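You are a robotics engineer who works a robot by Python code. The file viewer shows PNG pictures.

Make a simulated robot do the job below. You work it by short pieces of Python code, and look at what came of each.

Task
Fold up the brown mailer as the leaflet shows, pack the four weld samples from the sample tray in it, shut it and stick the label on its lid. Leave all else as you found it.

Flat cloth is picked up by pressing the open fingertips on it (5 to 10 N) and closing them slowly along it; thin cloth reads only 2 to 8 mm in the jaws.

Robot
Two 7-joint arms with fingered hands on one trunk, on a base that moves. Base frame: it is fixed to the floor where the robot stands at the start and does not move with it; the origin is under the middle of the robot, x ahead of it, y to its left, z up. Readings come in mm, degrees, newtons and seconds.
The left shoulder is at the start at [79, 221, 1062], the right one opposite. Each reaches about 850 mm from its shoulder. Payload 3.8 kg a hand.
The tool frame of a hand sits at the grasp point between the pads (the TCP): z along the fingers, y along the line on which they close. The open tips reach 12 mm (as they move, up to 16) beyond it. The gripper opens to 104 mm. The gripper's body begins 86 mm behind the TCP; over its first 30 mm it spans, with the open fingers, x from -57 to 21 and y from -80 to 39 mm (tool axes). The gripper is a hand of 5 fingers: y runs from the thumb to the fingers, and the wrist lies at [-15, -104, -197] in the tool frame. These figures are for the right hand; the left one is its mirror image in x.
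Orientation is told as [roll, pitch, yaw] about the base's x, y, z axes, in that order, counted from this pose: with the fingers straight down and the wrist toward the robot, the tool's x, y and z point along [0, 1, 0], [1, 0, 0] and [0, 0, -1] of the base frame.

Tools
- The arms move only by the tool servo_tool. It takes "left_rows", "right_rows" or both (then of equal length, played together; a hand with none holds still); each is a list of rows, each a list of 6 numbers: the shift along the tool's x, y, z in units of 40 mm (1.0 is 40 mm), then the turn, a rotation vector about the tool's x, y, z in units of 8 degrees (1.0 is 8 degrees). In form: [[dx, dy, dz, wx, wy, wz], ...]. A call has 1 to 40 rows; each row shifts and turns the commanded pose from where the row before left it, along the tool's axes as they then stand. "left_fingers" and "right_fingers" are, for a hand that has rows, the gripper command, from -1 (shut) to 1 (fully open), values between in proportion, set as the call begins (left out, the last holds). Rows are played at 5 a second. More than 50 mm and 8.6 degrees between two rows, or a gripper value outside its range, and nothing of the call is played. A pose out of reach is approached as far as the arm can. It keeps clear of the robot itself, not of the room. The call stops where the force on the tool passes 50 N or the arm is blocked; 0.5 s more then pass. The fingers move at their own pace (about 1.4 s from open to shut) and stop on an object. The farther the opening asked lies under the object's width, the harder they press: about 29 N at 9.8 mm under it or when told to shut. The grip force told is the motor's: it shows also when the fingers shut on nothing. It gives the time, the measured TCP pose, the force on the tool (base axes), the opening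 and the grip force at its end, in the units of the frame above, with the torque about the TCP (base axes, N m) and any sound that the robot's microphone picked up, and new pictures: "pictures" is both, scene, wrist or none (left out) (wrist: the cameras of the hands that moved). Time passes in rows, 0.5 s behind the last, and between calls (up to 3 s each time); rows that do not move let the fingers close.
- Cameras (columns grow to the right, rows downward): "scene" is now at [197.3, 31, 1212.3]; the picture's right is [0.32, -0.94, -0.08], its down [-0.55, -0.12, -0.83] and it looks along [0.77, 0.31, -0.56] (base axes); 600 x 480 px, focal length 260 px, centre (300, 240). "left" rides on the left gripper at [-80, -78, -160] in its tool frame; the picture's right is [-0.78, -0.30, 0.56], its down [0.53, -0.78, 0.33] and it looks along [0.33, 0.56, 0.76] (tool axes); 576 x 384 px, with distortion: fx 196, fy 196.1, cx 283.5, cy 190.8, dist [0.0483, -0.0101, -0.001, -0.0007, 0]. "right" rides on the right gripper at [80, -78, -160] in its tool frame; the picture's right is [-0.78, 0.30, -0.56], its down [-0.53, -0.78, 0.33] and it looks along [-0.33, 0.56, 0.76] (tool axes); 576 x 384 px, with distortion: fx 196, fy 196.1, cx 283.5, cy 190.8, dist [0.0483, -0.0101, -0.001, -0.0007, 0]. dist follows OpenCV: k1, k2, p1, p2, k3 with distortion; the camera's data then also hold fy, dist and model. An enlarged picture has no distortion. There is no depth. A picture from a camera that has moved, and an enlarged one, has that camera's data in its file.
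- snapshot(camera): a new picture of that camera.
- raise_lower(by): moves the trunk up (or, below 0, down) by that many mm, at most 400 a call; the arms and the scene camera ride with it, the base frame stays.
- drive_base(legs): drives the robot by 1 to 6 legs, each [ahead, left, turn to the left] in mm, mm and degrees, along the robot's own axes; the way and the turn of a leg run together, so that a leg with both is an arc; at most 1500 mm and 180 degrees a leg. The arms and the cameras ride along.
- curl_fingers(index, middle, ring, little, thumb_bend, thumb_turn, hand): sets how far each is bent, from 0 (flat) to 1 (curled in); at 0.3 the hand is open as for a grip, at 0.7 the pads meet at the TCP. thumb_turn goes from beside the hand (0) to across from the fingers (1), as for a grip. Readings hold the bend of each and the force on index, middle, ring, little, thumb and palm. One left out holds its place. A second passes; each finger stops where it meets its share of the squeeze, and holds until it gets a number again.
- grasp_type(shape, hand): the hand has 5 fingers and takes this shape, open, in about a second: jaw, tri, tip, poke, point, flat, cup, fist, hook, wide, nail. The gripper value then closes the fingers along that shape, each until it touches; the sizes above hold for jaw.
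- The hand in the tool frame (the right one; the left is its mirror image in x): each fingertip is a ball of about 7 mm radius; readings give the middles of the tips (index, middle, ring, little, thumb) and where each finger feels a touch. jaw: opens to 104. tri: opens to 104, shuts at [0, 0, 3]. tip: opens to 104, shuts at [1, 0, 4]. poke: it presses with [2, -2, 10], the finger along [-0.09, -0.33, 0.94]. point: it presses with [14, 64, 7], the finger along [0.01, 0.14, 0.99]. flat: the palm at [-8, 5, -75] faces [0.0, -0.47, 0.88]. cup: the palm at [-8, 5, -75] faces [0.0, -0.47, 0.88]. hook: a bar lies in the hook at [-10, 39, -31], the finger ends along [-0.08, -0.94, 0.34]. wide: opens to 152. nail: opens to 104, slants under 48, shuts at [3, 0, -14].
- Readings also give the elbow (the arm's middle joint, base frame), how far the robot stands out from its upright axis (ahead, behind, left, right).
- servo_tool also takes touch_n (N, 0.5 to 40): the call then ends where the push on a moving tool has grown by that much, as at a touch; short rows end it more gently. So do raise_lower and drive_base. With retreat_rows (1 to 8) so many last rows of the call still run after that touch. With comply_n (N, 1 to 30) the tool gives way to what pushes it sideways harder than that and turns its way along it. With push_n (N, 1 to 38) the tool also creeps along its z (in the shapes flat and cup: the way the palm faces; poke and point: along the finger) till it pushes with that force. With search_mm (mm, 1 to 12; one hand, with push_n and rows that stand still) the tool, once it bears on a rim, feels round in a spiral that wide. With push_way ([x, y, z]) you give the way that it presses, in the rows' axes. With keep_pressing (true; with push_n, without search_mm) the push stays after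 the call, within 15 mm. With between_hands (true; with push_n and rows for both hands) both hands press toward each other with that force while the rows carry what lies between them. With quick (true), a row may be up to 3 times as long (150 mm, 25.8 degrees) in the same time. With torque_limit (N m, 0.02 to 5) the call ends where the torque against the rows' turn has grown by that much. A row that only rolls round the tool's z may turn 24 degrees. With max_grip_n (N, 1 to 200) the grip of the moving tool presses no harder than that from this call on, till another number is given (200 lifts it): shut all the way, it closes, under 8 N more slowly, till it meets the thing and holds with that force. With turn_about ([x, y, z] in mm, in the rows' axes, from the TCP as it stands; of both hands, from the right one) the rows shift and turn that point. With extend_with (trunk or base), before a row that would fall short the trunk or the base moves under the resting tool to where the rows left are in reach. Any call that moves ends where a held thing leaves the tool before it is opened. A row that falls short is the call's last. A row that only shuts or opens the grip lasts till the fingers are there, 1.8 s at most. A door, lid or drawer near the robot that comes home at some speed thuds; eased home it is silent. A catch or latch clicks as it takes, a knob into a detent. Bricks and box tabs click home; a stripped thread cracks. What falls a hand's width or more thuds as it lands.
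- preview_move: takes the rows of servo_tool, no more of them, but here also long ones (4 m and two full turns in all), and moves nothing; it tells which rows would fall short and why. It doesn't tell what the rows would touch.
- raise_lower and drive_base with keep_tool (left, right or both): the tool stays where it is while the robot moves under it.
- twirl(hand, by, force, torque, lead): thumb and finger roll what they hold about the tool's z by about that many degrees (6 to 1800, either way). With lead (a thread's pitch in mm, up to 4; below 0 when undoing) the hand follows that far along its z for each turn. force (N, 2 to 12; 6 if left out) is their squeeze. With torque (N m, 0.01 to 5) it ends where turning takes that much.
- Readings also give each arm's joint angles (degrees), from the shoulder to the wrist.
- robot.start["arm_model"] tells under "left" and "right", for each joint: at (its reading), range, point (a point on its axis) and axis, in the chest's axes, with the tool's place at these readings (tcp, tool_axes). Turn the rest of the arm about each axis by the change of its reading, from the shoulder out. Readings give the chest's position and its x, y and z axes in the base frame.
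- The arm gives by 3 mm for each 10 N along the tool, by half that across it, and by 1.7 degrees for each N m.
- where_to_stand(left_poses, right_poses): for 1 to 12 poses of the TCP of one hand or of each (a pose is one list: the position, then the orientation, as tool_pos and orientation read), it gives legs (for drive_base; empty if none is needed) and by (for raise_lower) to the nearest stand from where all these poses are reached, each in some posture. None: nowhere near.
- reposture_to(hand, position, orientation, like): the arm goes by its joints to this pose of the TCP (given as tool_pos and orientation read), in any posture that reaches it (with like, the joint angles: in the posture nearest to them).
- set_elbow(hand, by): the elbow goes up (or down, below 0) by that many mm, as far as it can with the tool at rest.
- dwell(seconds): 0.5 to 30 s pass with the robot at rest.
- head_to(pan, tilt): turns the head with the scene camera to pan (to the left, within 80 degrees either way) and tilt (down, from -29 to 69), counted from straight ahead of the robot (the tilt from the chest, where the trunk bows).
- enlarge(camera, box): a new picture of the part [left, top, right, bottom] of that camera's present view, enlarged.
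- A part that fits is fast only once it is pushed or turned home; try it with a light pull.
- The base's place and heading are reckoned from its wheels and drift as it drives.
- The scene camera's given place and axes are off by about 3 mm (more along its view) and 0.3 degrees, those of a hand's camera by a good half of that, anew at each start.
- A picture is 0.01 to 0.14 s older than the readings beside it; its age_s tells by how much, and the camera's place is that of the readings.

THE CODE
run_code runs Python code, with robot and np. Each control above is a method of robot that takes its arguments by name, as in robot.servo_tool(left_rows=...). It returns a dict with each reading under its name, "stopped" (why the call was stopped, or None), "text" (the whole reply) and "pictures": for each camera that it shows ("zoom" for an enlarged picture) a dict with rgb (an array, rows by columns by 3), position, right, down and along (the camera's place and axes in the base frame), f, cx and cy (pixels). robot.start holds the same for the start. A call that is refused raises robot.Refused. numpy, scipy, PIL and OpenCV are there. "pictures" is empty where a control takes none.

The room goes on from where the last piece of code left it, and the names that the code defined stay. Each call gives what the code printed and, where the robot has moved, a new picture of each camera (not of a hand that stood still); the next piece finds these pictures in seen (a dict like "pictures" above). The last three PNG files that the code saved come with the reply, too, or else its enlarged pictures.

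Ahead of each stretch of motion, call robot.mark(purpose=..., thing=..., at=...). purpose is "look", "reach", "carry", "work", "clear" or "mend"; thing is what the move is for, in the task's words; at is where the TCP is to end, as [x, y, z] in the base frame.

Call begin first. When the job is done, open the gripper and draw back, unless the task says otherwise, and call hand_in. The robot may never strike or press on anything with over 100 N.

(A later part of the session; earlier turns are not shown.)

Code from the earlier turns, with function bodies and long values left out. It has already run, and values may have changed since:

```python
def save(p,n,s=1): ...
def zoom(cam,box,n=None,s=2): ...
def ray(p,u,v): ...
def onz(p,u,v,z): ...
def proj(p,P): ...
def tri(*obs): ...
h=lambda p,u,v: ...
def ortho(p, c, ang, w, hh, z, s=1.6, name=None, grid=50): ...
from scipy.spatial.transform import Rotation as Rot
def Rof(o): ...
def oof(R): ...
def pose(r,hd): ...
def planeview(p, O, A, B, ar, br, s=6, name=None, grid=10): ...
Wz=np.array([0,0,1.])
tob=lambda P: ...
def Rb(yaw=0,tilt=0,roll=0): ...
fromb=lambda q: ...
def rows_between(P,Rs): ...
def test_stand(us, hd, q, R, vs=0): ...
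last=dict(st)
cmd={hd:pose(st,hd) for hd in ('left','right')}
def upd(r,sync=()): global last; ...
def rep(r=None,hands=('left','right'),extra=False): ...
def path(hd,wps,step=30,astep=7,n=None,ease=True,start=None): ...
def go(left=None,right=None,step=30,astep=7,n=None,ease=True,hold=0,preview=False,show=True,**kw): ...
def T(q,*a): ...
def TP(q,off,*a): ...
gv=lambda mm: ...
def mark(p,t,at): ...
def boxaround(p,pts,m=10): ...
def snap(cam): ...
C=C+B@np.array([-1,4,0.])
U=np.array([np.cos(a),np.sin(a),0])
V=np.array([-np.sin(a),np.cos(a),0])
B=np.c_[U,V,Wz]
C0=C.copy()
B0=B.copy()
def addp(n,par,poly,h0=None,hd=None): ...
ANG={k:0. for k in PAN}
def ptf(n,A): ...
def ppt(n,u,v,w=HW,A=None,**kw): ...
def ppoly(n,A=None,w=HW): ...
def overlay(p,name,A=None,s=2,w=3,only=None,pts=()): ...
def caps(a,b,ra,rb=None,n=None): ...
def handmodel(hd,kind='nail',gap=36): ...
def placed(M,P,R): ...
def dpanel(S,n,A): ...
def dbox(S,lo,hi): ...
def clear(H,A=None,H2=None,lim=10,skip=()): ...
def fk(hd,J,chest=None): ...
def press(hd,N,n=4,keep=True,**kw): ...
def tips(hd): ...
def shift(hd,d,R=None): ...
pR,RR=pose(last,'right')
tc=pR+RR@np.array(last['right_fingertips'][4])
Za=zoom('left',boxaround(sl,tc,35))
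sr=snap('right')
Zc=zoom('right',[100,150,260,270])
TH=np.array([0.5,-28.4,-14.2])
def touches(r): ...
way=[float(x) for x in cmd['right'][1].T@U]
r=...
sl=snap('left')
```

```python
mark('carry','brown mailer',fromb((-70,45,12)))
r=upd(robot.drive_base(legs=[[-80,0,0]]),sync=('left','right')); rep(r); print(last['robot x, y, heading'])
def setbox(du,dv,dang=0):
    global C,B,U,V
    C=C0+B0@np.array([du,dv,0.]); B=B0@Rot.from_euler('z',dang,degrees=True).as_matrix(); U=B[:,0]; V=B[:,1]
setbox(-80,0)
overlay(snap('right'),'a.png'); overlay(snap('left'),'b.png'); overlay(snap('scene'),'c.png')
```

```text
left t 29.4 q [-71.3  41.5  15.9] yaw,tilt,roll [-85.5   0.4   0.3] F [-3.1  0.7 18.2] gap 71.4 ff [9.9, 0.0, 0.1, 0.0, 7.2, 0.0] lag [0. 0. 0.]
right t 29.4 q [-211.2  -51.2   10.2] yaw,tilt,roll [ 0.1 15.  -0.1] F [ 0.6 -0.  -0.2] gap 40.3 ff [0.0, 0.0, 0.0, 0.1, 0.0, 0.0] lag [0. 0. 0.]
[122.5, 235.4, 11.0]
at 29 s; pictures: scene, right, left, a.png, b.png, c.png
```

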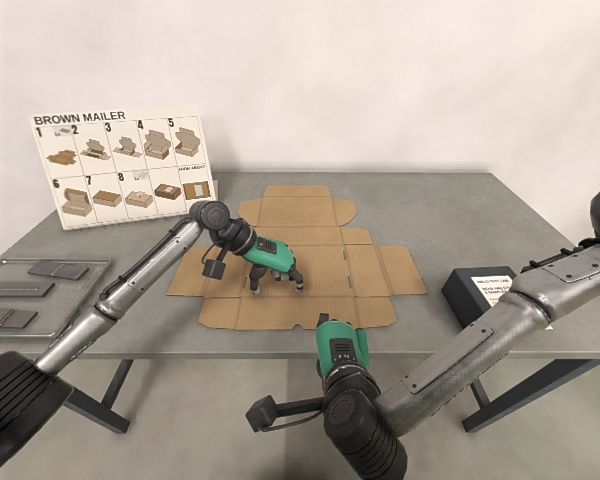

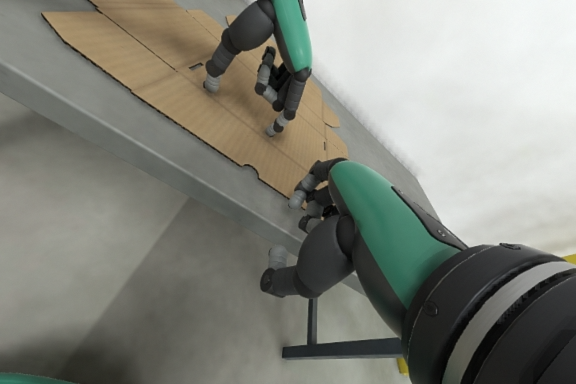

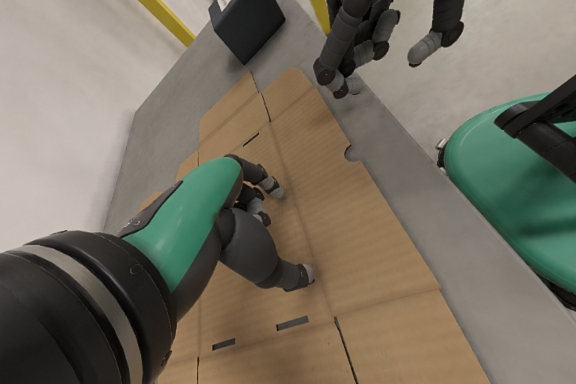

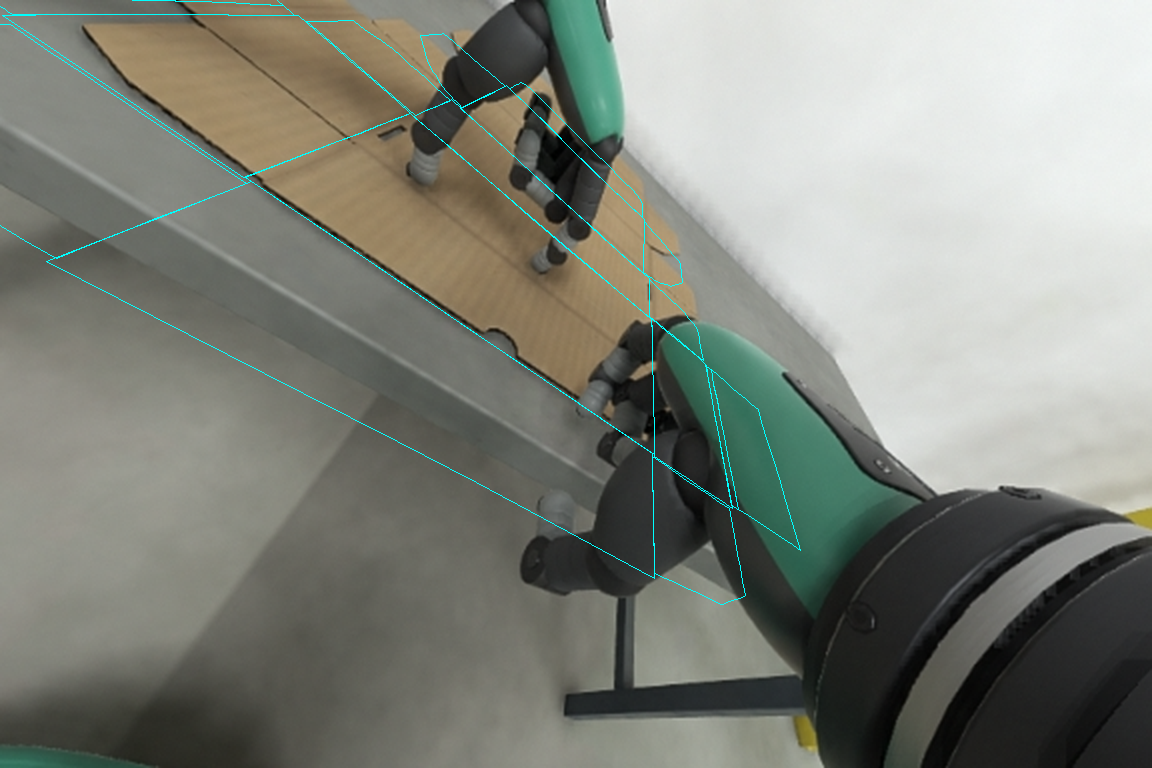

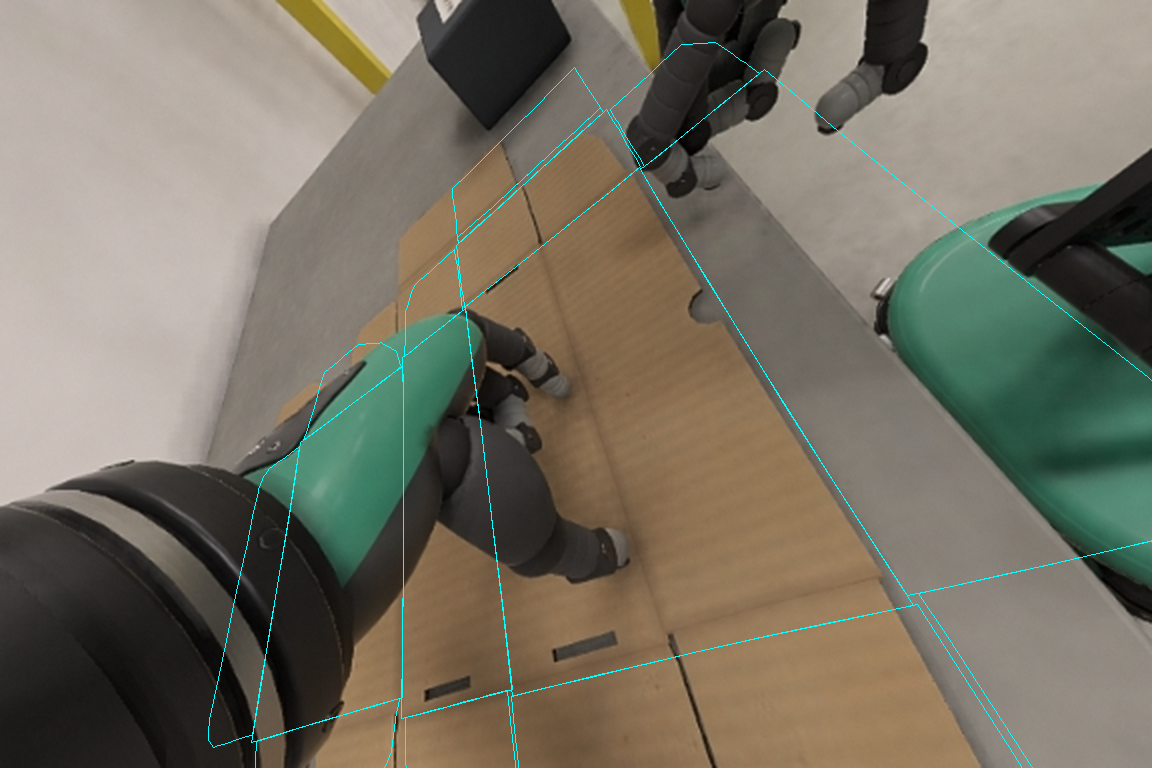

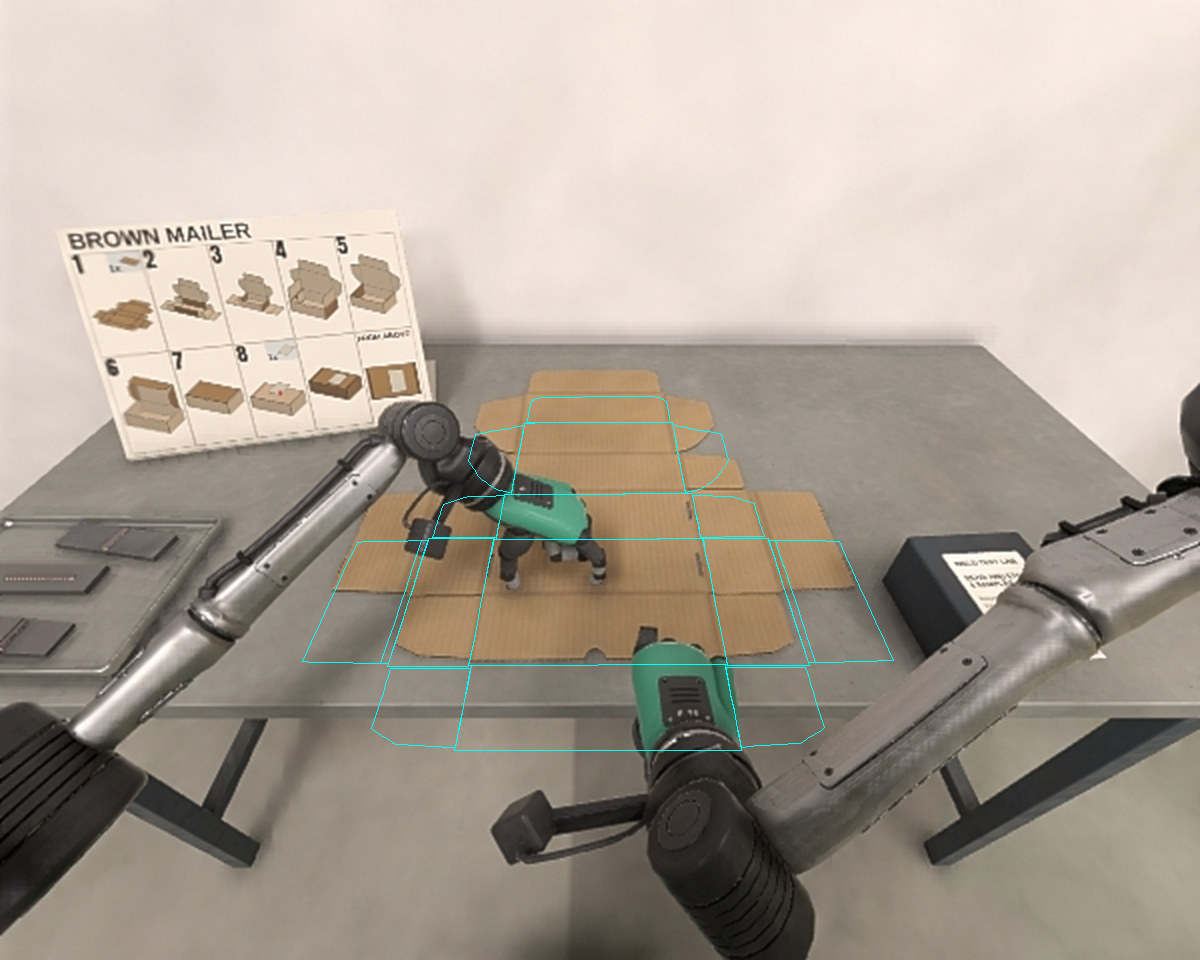

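```python
setbox(0,0)
HLm=handmodel('left','tip',104); HRm=handmodel('right','nail',40)
def front_pose(th,rho=64,v=-62,tau=None):
    q=ppt('front',-81-rho,v,-7.5,front=th)
    return TP(q,TH,0,tau if tau is not None else np.interp(th,[0,60,115],[35,32,35]))
setbox(-80,0)
HL=placed(HLm,*T((15,50,12),-85,0))
for th in (-6,0,20,45,70,90,115):
    print(th,clear(placed(HRm,*front_pose(th)),dict(ANG,front=max(th,0)),HL,lim=6))
Rpre=TP((-168,-62,-15),TH,0,35)
go(right=[TP((-178,-56,10),TH,0,28),Rpre,front_pose(-6),front_pose(30),front_pose(70),front_pose(115)],preview=True)
setbox(0,0)
mark('mend','brown mailer',fromb((15,50,12)))
r=go(left=[T((-60,44,30),-85,0),T((5,50,28),-85,0),T((15,50,20),-85,0)],left_fingers=1,hold=0)
r=go(left=[shift('left',(0,0,-12))],n=3,ease=False,touch_n=5,show=False)
r=press('left',12,n=2); touches(r); print(last['left_fingertips'])
mark('carry','brown mailer',fromb((-65,50,12)))
r=go(left=[shift('left',(-25,0,0))],n=3,ease=False,push_n=12,keep_pressing=True); upd(r,sync=('left',))
overlay(snap('scene'),'c.png')
```

```text
-6 [(1, 'thumb', 'front')]
0 [(-1, 'thumb', 'front')]
20 [(-2, 'thumb', 'front')]
45 [(-2, 'thumb', 'front')]
70 [(-1, 'thumb', 'front')]
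90 [(-1, 'thumb', 'front')]
115 [(0, 'thumb', 'front')]
10 rows: right hand would fall short: row 4 (row 4: joint 3, 5 at its end (1 is at the shoulder); short by 17.0 mm and 4.0 degrees; another posture of the arm reaches the last pose; with extend_with the robot looks for a place from which the rows are in reach)
right fingertips at the last pose, as now bent (base frame): [[601.0, 271.0, 892.0], [560.0, 253.0, 902.0], [556.0, 236.0, 906.0], [554.0, 224.0, 911.0], [556.0, 263.0, 862.0]]
  > left joints allow a turn about the tool's z of: [40.0, -190.0]
left t 31.0 q [15.  50.2 20.5] yaw,tilt,roll [-85.2  -0.1  -0.2] F [ 0.2 -0.6 -0.1] gap 91.2 ff [0.1, 0.1, 0.0, 0.1, 0.0, 0.0] lag [ 0.  -0.2 -0.5]
  > left joints allow a turn about the tool's z of: [40.0, -190.0]
left t 33.4 q [15.8 50.6 12.8] yaw,tilt,roll [-85.3   0.1  -0. ] F [-0.4 -0.1 10.3] gap 88.1 ff [6.1, 0.0, 0.1, 0.1, 4.1, 0.1] lag [0. 0. 0.]
['left_touch: [[-2.0, 59.2, 7.8], -, -, -, [-3.2, -63.4, 8.1]]']
[[0.4, 57.9, 3.3], [9.0, -4.3, -46.9], [24.9, -7.0, -54.0], [37.1, -8.3, -61.5], [-1.0, -58.5, 1.0]]
  > left joints allow a turn about the tool's z of: [50.0, -160.0]
left t 34.6 q [-5.9 50.2 15.5] yaw,tilt,roll [-84.9   0.7   0.6] F [ 6.7 -0.8 13.6] gap 88.5 ff [8.4, 0.0, 0.0, 0.0, 5.1, 0.0] lag [-3.3  0.4 -2.7]
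at 35 s; pictures: scene, left, c.png
```

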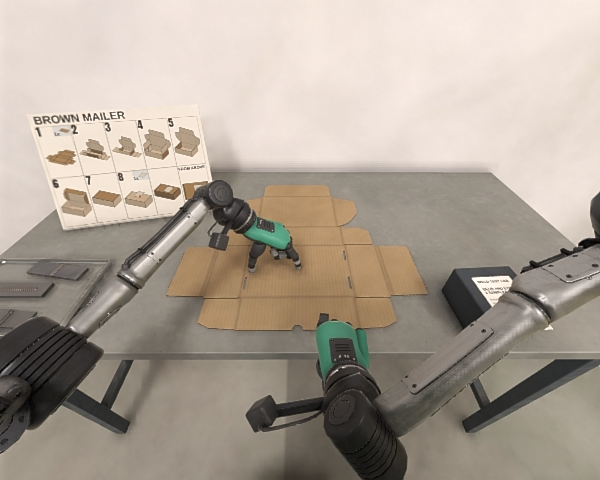

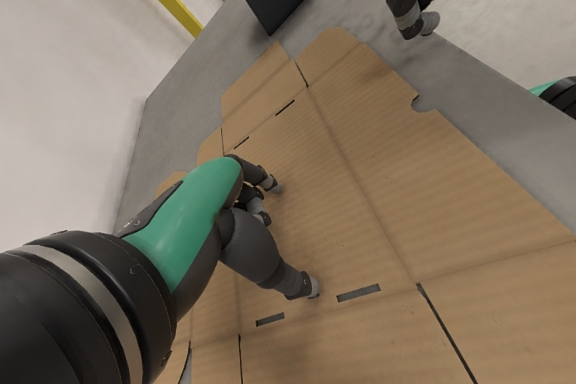

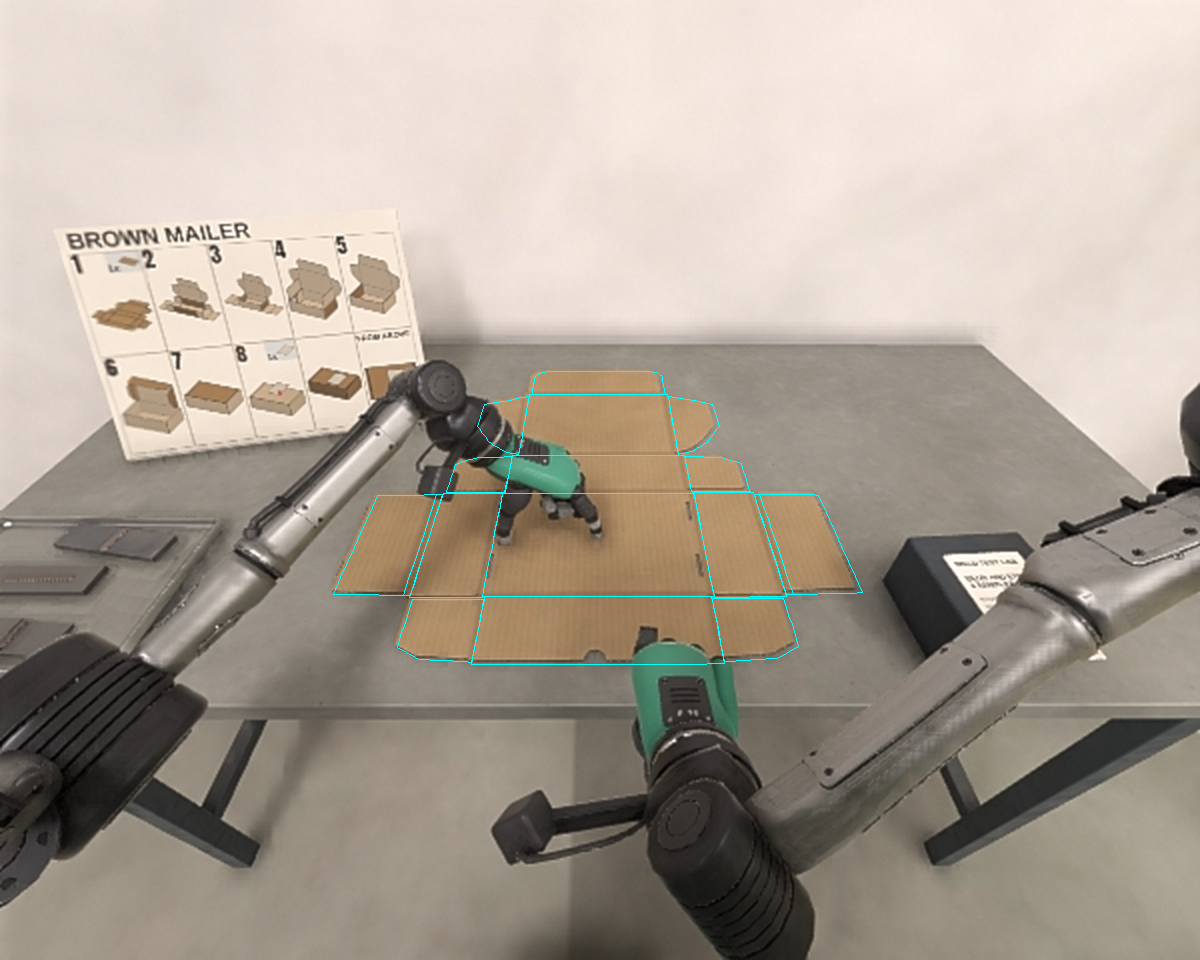

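```python
touches(r); print(last['left_fingertips'],last['left_bend'])
tl=tips('left'); print(tl[[0,4]])
s=snap('scene'); Za=zoom('scene',boxaround(s,[fromb(tl[0]),fromb(tl[4])],14),'a.png')
s=snap('right'); print(proj(s,[fromb(tl[0]),fromb(tl[4])])); Za=zoom('right',boxaround(s,[fromb(tl[0]),fromb(tl[4])],20),'b.png')
s=snap('left'); Za=zoom('left',boxaround(s,[fromb(tl[0]),fromb(tl[4])],25),'c.png')
```

```text
['left_touch: [[-0.9, 57.4, 9.7], -, -, -, [-1.1, -60.6, 8.2]]']
[[1.0, 51.3, 3.6], [9.0, -4.3, -46.9], [24.9, -7.0, -54.0], [37.1, -8.3, -61.5], [1.3, -56.3, 2.2]] [0.35, 0.93, 0.95, 0.97, 0.36, 0.98]
[[ -0.3  -0.8  12.5]
 [ -9.6 106.4  12.6]]
[[276.8 111. ]
 [215.7  60.9]]
at 39 s; pictures: a.png, b.png, c.png
```

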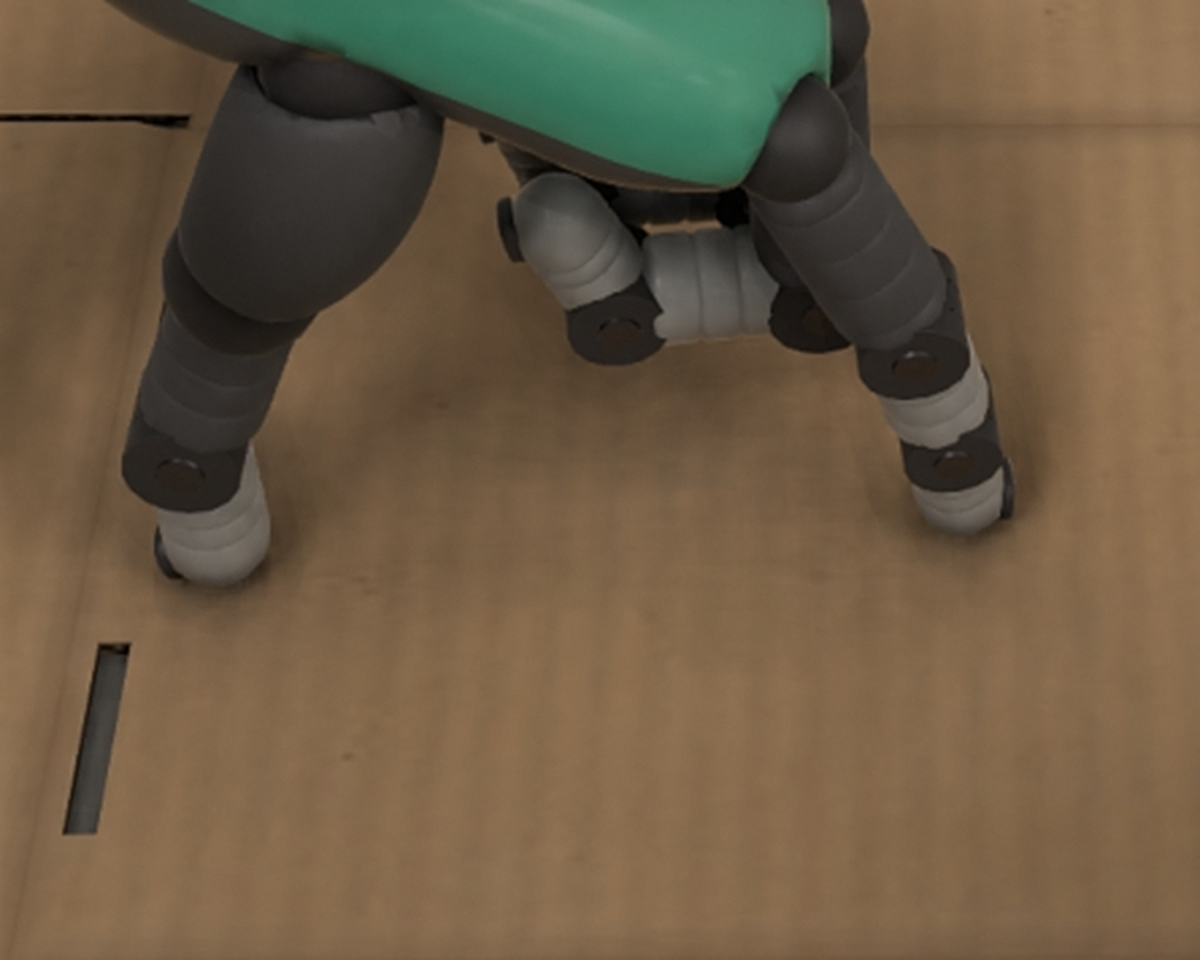

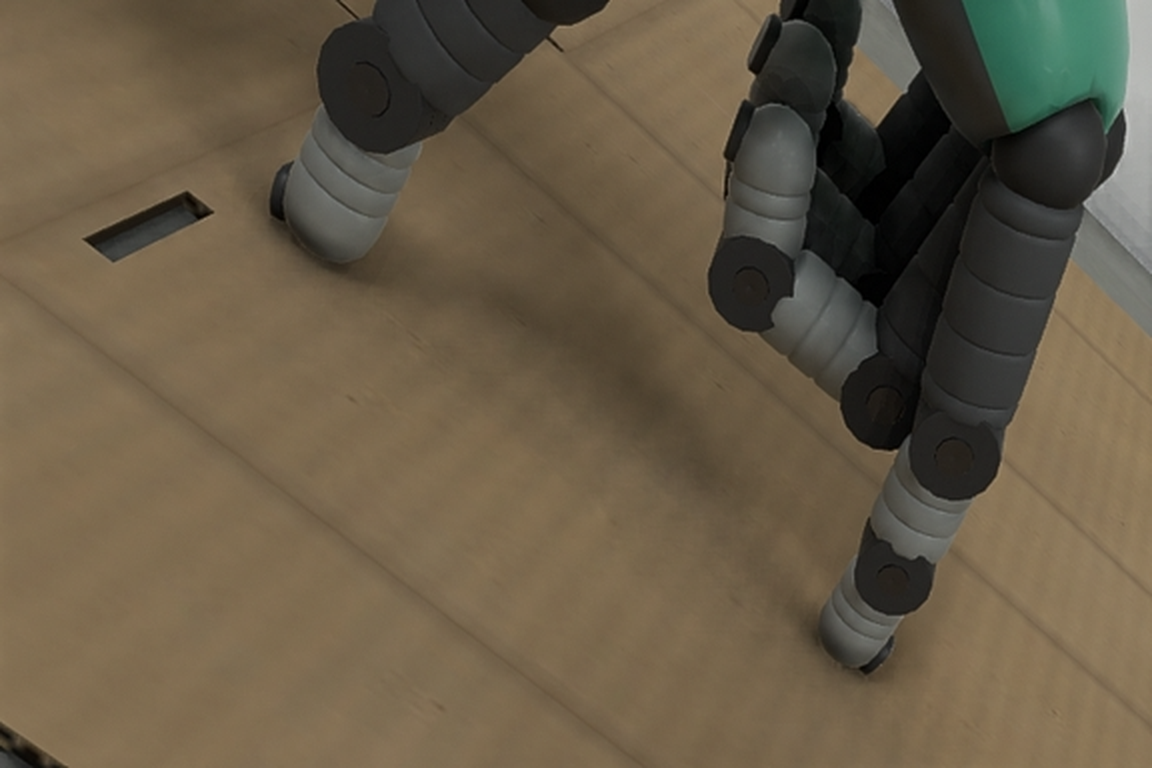

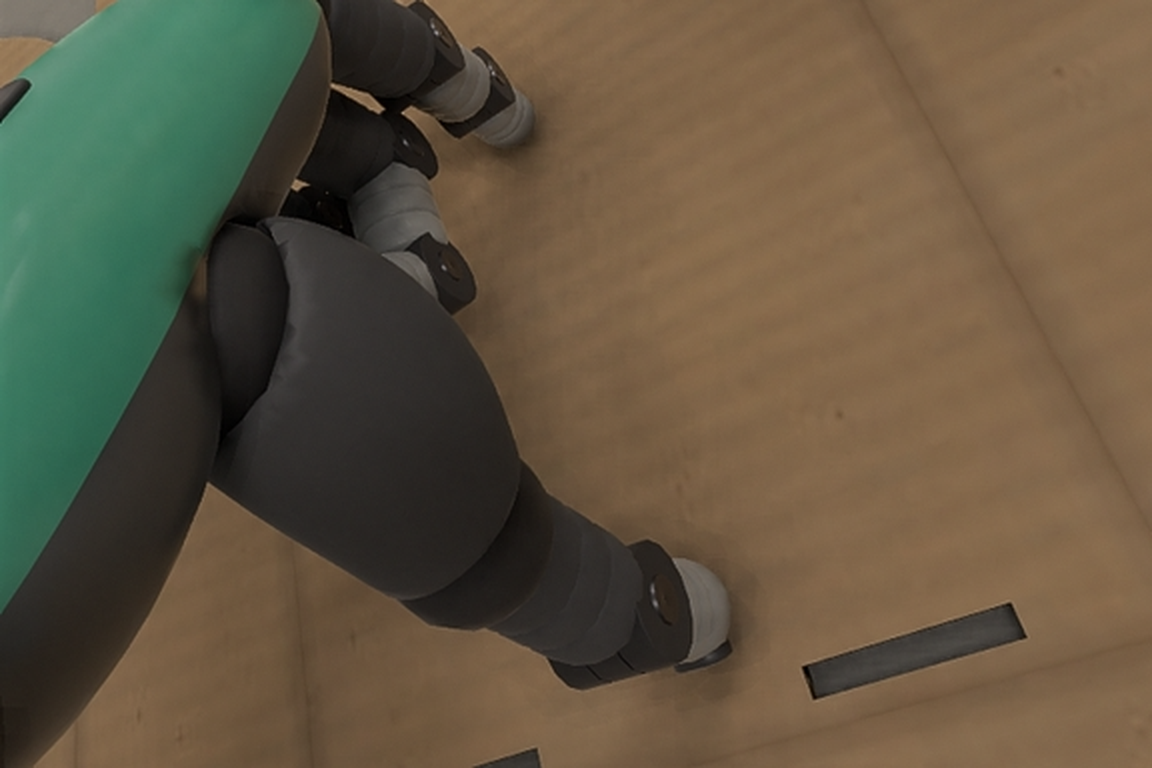

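```python
mark('mend','brown mailer',fromb((5,50,12)))
r=go(left=[T((0,50,23),-85,0),T((12,50,20),-85,0)],n=3,hold=1,left_fingers=1); print(last['left_fingertips'])
r=press('left',8,n=4); touches(r); print(last['left_fingertips'])
mark('carry','brown mailer',fromb((-65,50,12)))
r=go(left=[shift('left',(-25,0,0))],n=4,ease=False,push_n=8,keep_pressing=True); upd(r,sync=('left',)); touches(r)
overlay(snap('scene'),'c.png')
```

```text
> left joints allow a turn about the tool's z of: [40.0, -170.0]
left t 40.0 q [ 7.1 47.9 16.1] yaw,tilt,roll [-85.6   0.2  -0.6] F [-3.1  1.2  7.3] gap 90.4 ff [7.7, 0.0, 0.0, 0.0, 0.0, 0.1] lag [4.9 2.1 3.9]
[[-1.3, 49.6, 5.0], [9.0, -4.3, -46.9], [24.9, -7.0, -54.0], [37.1, -8.3, -61.5], [-0.6, -58.8, 1.8]]
  > left joints allow a turn about the tool's z of: [40.0, -170.0]
left t 41.4 q [ 6.7 48.7 17. ] yaw,tilt,roll [-85.4   0.3  -0.6] F [-1.3 -0.5  7.5] gap 91.2 ff [7.6, 0.0, 0.0, 0.1, 0.0, 0.1] lag [0. 0. 0.]
['left_touch: [[-3.2, 55.3, 9.9], -, -, -, -]']
[[0.0, 50.4, 3.8], [9.0, -4.3, -46.9], [24.9, -7.0, -54.0], [37.1, -8.3, -61.5], [-0.6, -58.8, 1.8]]
  > left joints allow a turn about the tool's z of: [60.0, -160.0]
left t 42.8 q [-14.7  49.3  13.2] yaw,tilt,roll [-84.8   0.2  -0.2] F [3.4 0.8 8.8] gap 91.6 ff [7.3, 0.0, 0.0, 0.0, 0.4, 0.0] lag [-3.6 -0.6  3.8]
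['left_touch: [[-2.6, 57.8, 9.0], -, -, -, [-0.5, -59.9, 9.2]]']
at 43 s; pictures: scene, left, c.png
```

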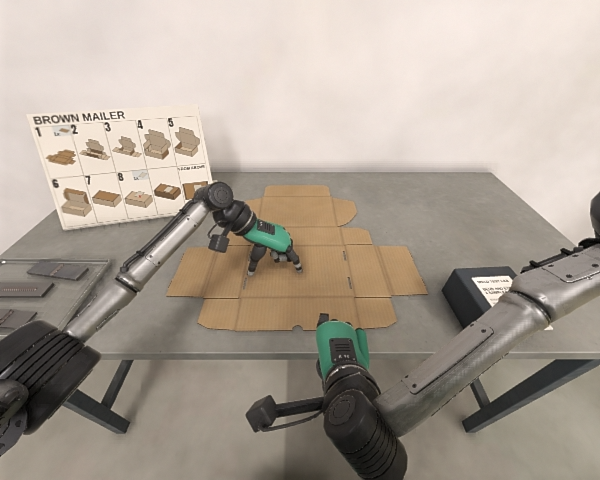

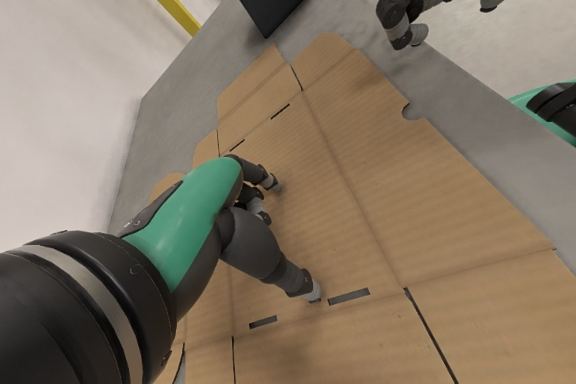

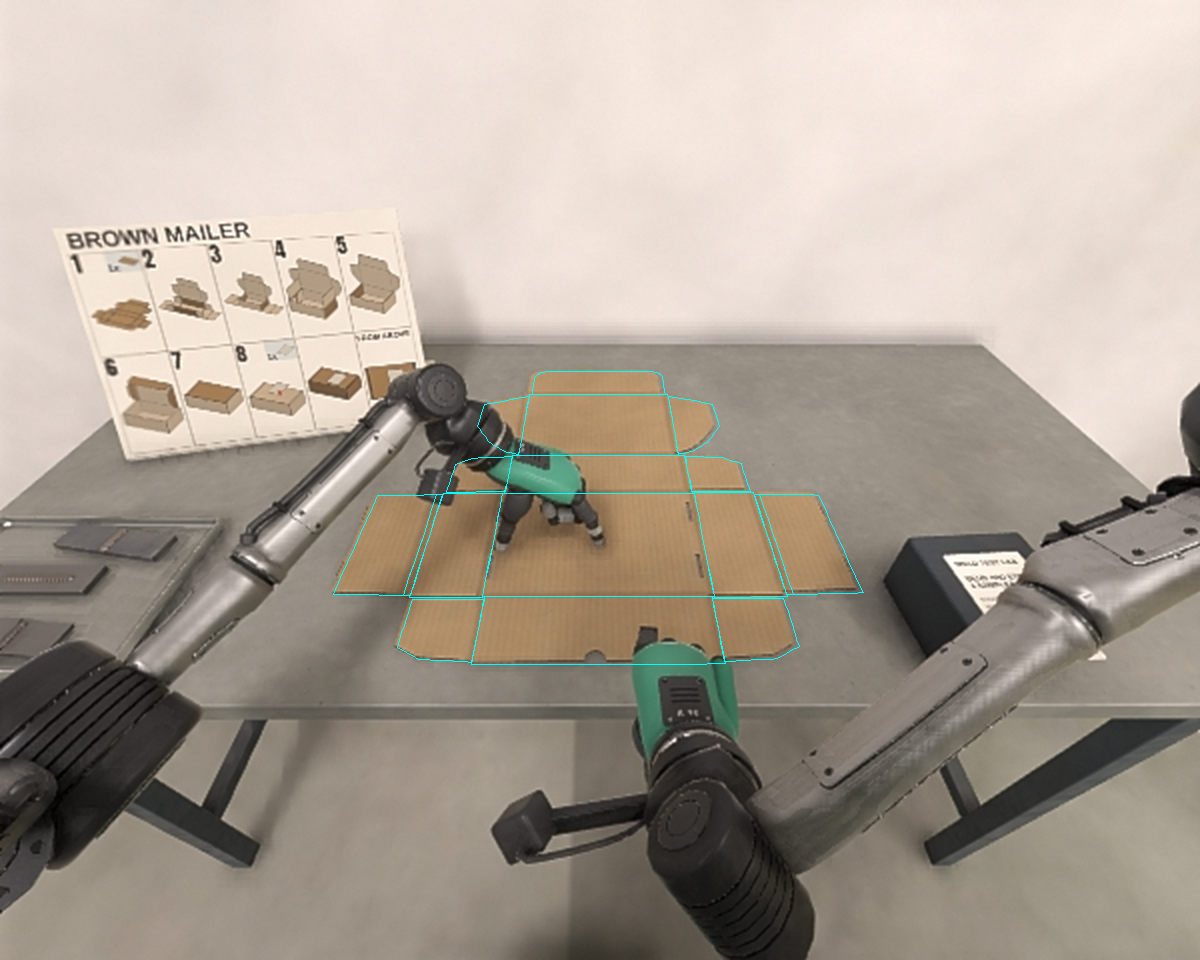

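```python
def sync(*hs):
    for hd in hs: cmd[hd]=pose(last,hd)
IX=np.array([0,58,3.])
mark('mend','brown mailer',TP((15,0,11),IX,-85,-12)[0])
r=go(left=[T((-10,50,36),-85,-3),T((8,52,42),-85,-10),TP((15,0,28),IX,-85,-12)],n=5,left_fingers=1); sync('left'); print(last['left_fingertips'],tips('left')[[0,4]])
r=go(left=[shift('left',(0,0,-18))],n=4,ease=False,touch_n=4); touches(r); print(tips('left')[[0,4]])
mark('carry','brown mailer',fromb((-65,50,12)))
dn=[float(x) for x in cmd['left'][1].T@(-Wz)]
r=go(left=[shift('left',(0,0,0.01)),shift('left',(-25,0,0))],n=5,ease=True,push_n=6,push_way=dn,keep_pressing=True); touches(r); print(last['left_fingertips'])
overlay(snap('scene'),'c.png')
```

```text
> left joints allow a turn about the tool's z of: [30.0, -160.0]
left t 44.6 q [ 9.5 56.3 40.2] yaw,tilt,roll [-85.2 -12.9  -0.4] F [ 0.3  0.5 -1.4] gap 90.4 ff [0.1, 0.0, 0.0, 0.0, 0.1, 0.0] lag [ 0.6 -0.4  2.8]
[[-1.8, 58.1, 1.2], [9.0, -4.3, -46.9], [24.9, -7.0, -54.0], [37.1, -8.3, -61.5], [0.2, -58.7, 1.8]] [[ 12.4  -0.   26.1]
 [  4.8 113.7  51.5]]
STOPPED stopped in row 4 (left hand): the force on the tool changed by as much as was asked; the commanded pose now lies on the row's line, as far along as the tool got
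  > left joints allow a turn about the tool's z of: [30.0, -160.0]
  > stopped in row 4 (left hand): the force on the tool changed by as much as was asked; the commanded pose now lies on the row's line, as far along as the tool got
left t 46.3 q [ 9.6 55.7 26.5] yaw,tilt,roll [-85.4 -12.7  -0.3] F [0.6 0.9 1.6] gap 97.5 ff [0.7, 0.0, 0.1, 0.0, 0.0, 0.0] lag [0. 0. 0.]
['left_touch: [[-0.2, 60.1, 8.0], -, -, -, -]']
[[ 14.5  -1.6  11.1]
 [  5.2 113.1  37.6]]
  > left joints allow a turn about the tool's z of: [50.0, -130.0]
left t 47.9 q [-15.4  55.4  25.6] yaw,tilt,roll [-84.9 -12.   -0.2] F [ 3.5 -0.7  5.5] gap 88.3 ff [5.8, 0.0, 0.0, 0.0, 0.1, 0.0] lag [0.  0.3 0.9]
['left_touch: [[-3.1, 65.2, 7.1], -, -, -, -]']
[[0.1, 59.8, 1.3], [9.0, -4.3, -46.9], [24.9, -7.0, -54.0], [37.1, -8.3, -61.5], [0.2, -58.7, 1.8]]
at 48 s; pictures: scene, left, c.png
```

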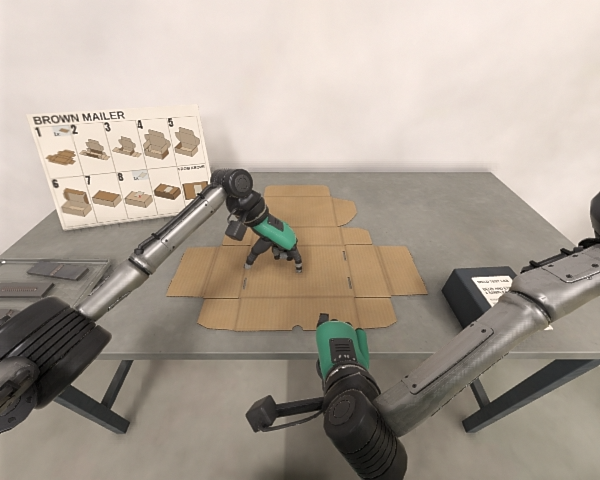

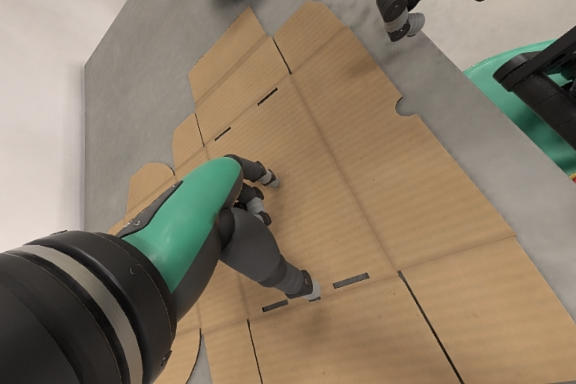

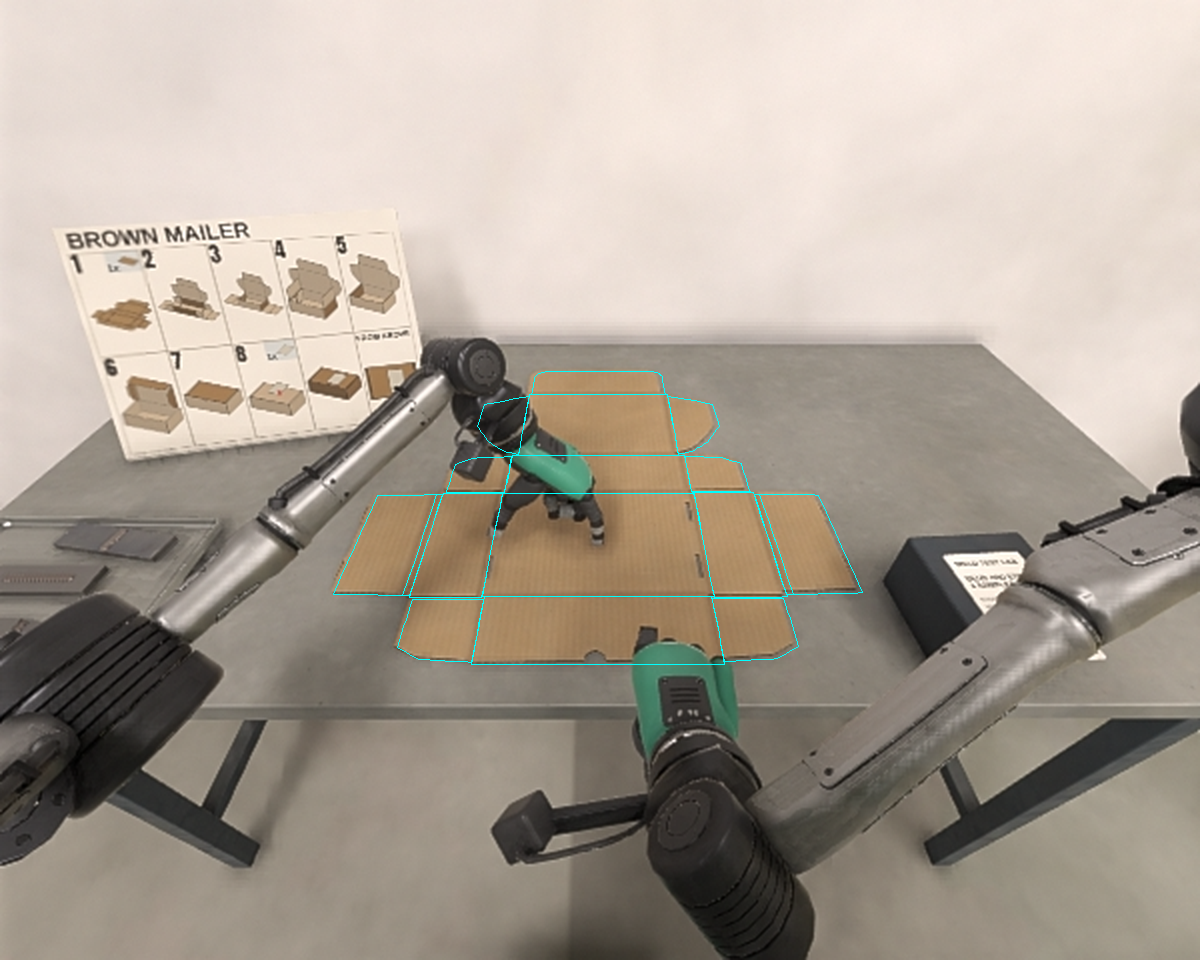

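```python
# touches put the table top at z 800 and the blank's top at 803
C0=C0+np.array([0,0,2.8]); setbox(0,0); sync('left')
mark('mend','brown mailer',fromb((10,105,20)))
r=go(left=[shift('left',(0,8,22)),shift('left',(15,45,22))],n=4); sync('left')
r=upd(robot.grasp_type(shape='flat',hand='left'),sync=('left',)); rep(r,('left',),True); print(tips('left'))
```

```text
> left joints allow a turn about the tool's z of: [50.0, -130.0]
left t 49.5 q [ -1.8 101.3  42.6] yaw,tilt,roll [-85.5 -13.   -0.6] F [ 0.1  0.3 -0.6] gap 94.0 ff [0.0, 0.1, 0.0, 0.0, 0.0, 0.0] lag [ 1.4 -0.9  2.2]
left t 50.6 q [  0.9 100.4  42.9] yaw,tilt,roll [-85.5 -13.   -0.6] F [-0.2 -1.2 -0.5] gap 0.0 ff [0.1, 0.1, 0.0, 0.1, 0.0, 0.1] lag [0. 0. 0.]
   tips [[-11.1, 93.5, -20.9], [10.9, 104.2, -17.7], [32.1, 91.4, -17.8], [57.1, 68.2, -28.9], [-48.7, 52.3, -44.6]] bend [0.01, 0.02, 0.05, 0.12, 0.32, 0.12] 
   J [64.1, 21.5, -42.8, 72.7, 67.2, -91.8, -51.0] elbow [-274.2  307.7  188.3]
[[ -2.4   4.   42.3]
 [ 20.3  -3.9  36.6]
 [ 40.4  10.3  39.4]
 [ 63.9  32.3  55.1]
 [-42.3  35.7  75.1]]
at 51 s; pictures: scene, left
```

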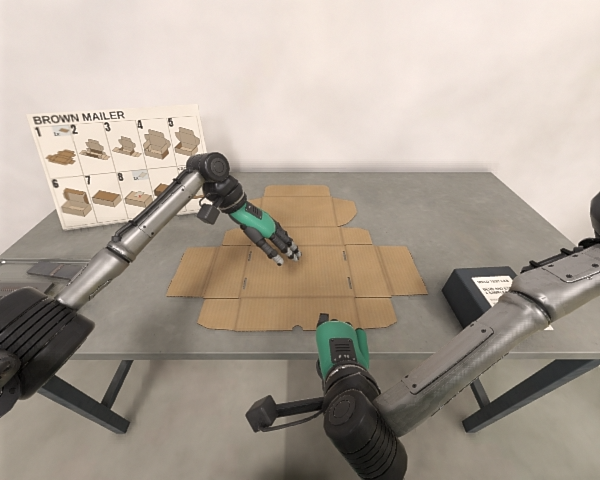

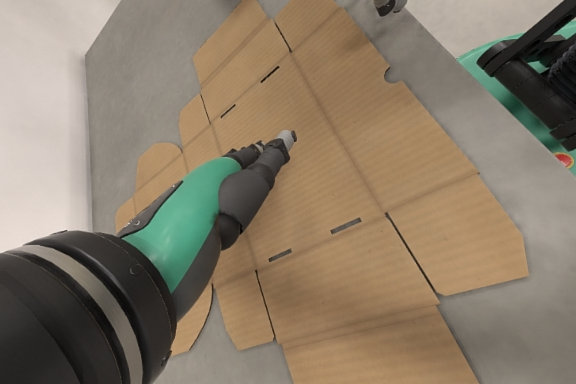

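```python
MF=np.array([11,103,-18.])
mark('reach','brown mailer',TP((22,-4,10),MF,-85,0)[0])
r=go(left=[TP((22,-4,18),MF,-85,0)],n=4); sync('left'); print(tips('left'))
r=go(left=[shift('left',(0,0,-14))],n=3,ease=False,touch_n=4); touches(r)
mark('carry','brown mailer',fromb((-70,100,0)))
dn=[float(x) for x in cmd['left'][1].T@(-Wz)]
r=go(left=[shift('left',(0,0,0.01)),shift('left',(-25,0,0))],n=5,ease=True,push_n=7,push_way=dn,keep_pressing=True); touches(r); print(tips('left'))
overlay(snap('scene'),'c.png')
```

```text
> left joints allow a turn about the tool's z of: [50.0, -180.0]
left t 51.8 q [ 0.4 99.1 -0.8] yaw,tilt,roll [-85.    0.1   0.1] F [-0.2  0.6  0.8] gap 0.0 ff [0.0, 0.0, 0.0, 0.0, 0.0, 0.0] lag [ 1.7 -1.5  0.8]
[[ -3.    5.3  20.1]
 [ 20.2  -5.7  19.5]
 [ 41.4   4.3  23.2]
 [ 60.4  29.   36.7]
 [-35.7  39.9  45.6]]
  > left joints allow a turn about the tool's z of: [50.0, -190.0]
left t 52.9 q [  0.4  98.9 -12.2] yaw,tilt,roll [-85.    0.4   0.3] F [-0.3  0.9  2.3] gap 0.0 ff [1.0, 1.7, 0.0, 0.1, 0.1, 0.0] lag [-0.1  0.2 -2.6]
['left_touch: [[-11.1, 94.0, -15.1], [11.1, 107.1, -14.2], -, -, -]']
  > left joints allow a turn about the tool's z of: [80.0, -170.0]
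left t 54.4 q [-22.6  96.8 -15.2] yaw,tilt,roll [-84.4   1.2   0.3] F [2.5 0.3 6.1] gap 0.0 ff [1.0, 5.1, 0.1, 0.1, 0.0, 0.1] lag [-2.   2.3  0.4]
['left_touch: [[-10.5, 95.3, -16.9], [10.8, 106.8, -17.0], -, -, -]']
[[-24.3   1.4   9.7]
 [  0.2  -8.3   8.8]
 [ 19.2   2.8  10.8]
 [ 38.   28.1  23.9]
 [-58.3  38.1  32.1]]
at 54 s; pictures: scene, left, c.png
```

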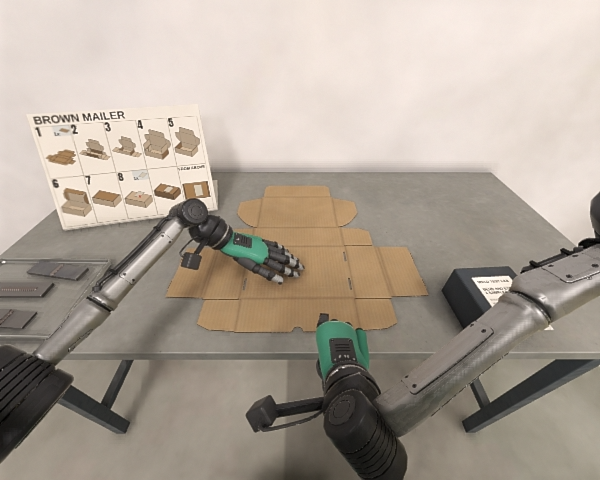

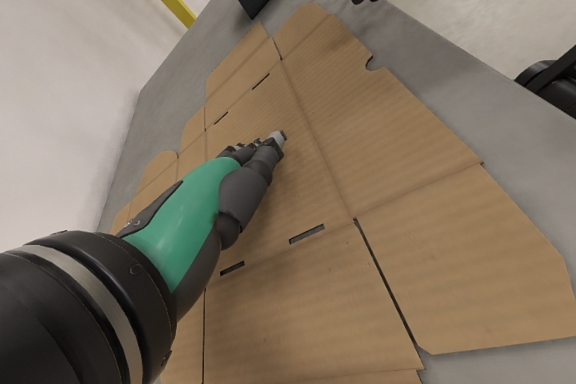

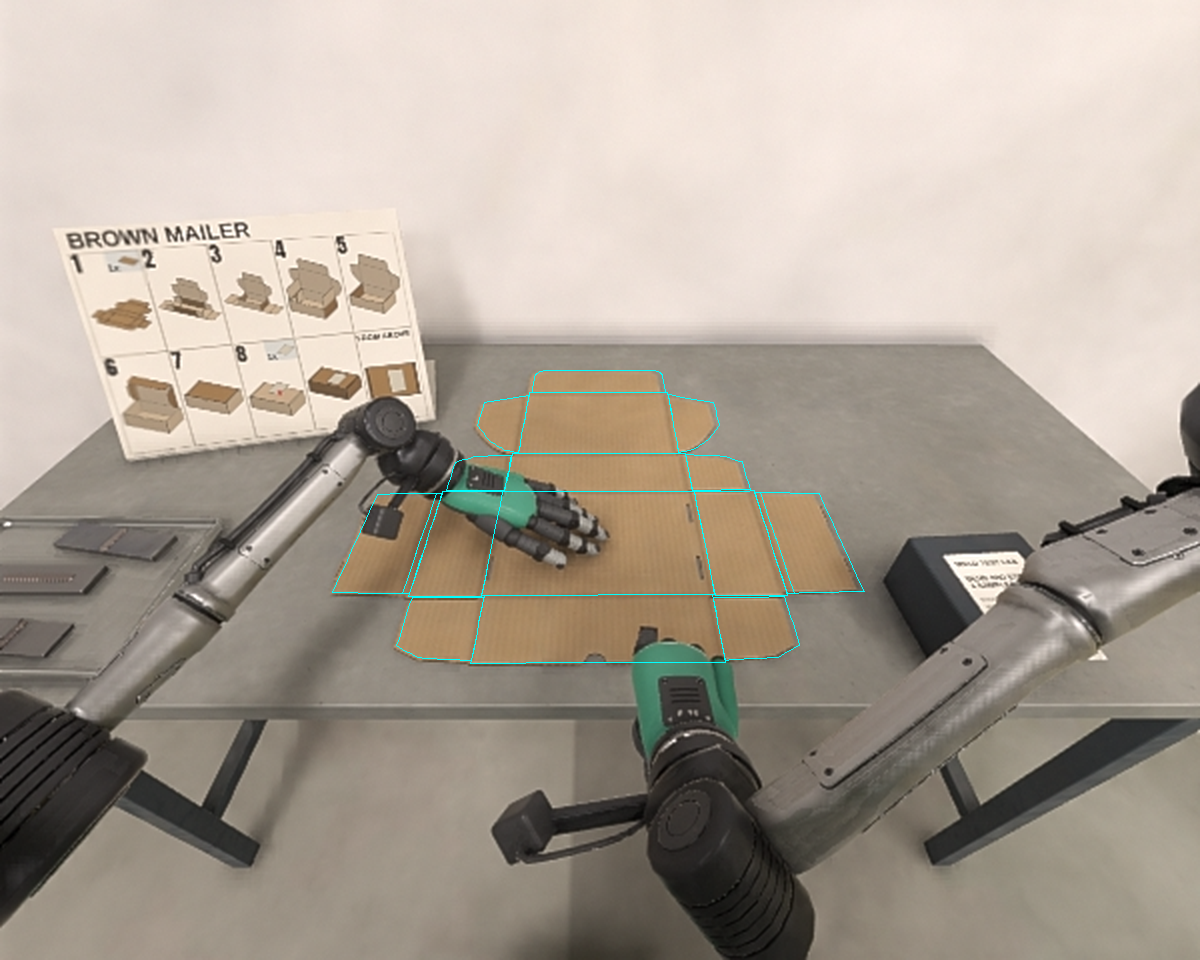

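```python
sync('left','right'); print(last['right_joint angles'],last['left_joint angles'])
setbox(-3,0)
overlay(snap('left'),'a.png')
IXn=np.array([1,26.9,-14.8]); IF=np.array([-11,93.5,-20.5])
Rk=TP((92,-250,20),IXn,12,-7); Lk=TP((94,245,20),IF,-60,0,4)
go(left=[shift('left',(5,10,35)),TP((70,200,45),IF,-65,0,4),Lk],right=[TP((-170,-90,70),IXn,5,8),TP((40,-235,60),IXn,12,-5),Rk],preview=True)
```

```text
[102.3, 26.3, -128.8, 139.5, -162.3, 94.1, -52.7] [49.6, 26.0, -35.6, 78.3, 73.6, -80.0, -58.5]
14 rows: right hand would fall short: row 2, 3 (row 2: joint 4 at its end (1 is at the shoulder); short by 9.0 mm and 1.0 degrees; another posture of the arm reaches the last pose; with extend_with the robot looks for a place from which the rows are in reach)
left fingertips at the last pose, as now bent (base frame): [[723.0, 606.0, 821.0], [748.0, 612.0, 821.0], [758.0, 632.0, 825.0], [759.0, 663.0, 840.0], [674.0, 615.0, 843.0]]
right fingertips at the last pose, as now bent (base frame): [[820.0, 123.0, 819.0], [799.0, 103.0, 855.0], [804.0, 88.0, 863.0], [808.0, 78.0, 870.0], [769.0, 103.0, 826.0]]
at 54 s; pictures: scene, a.png
```

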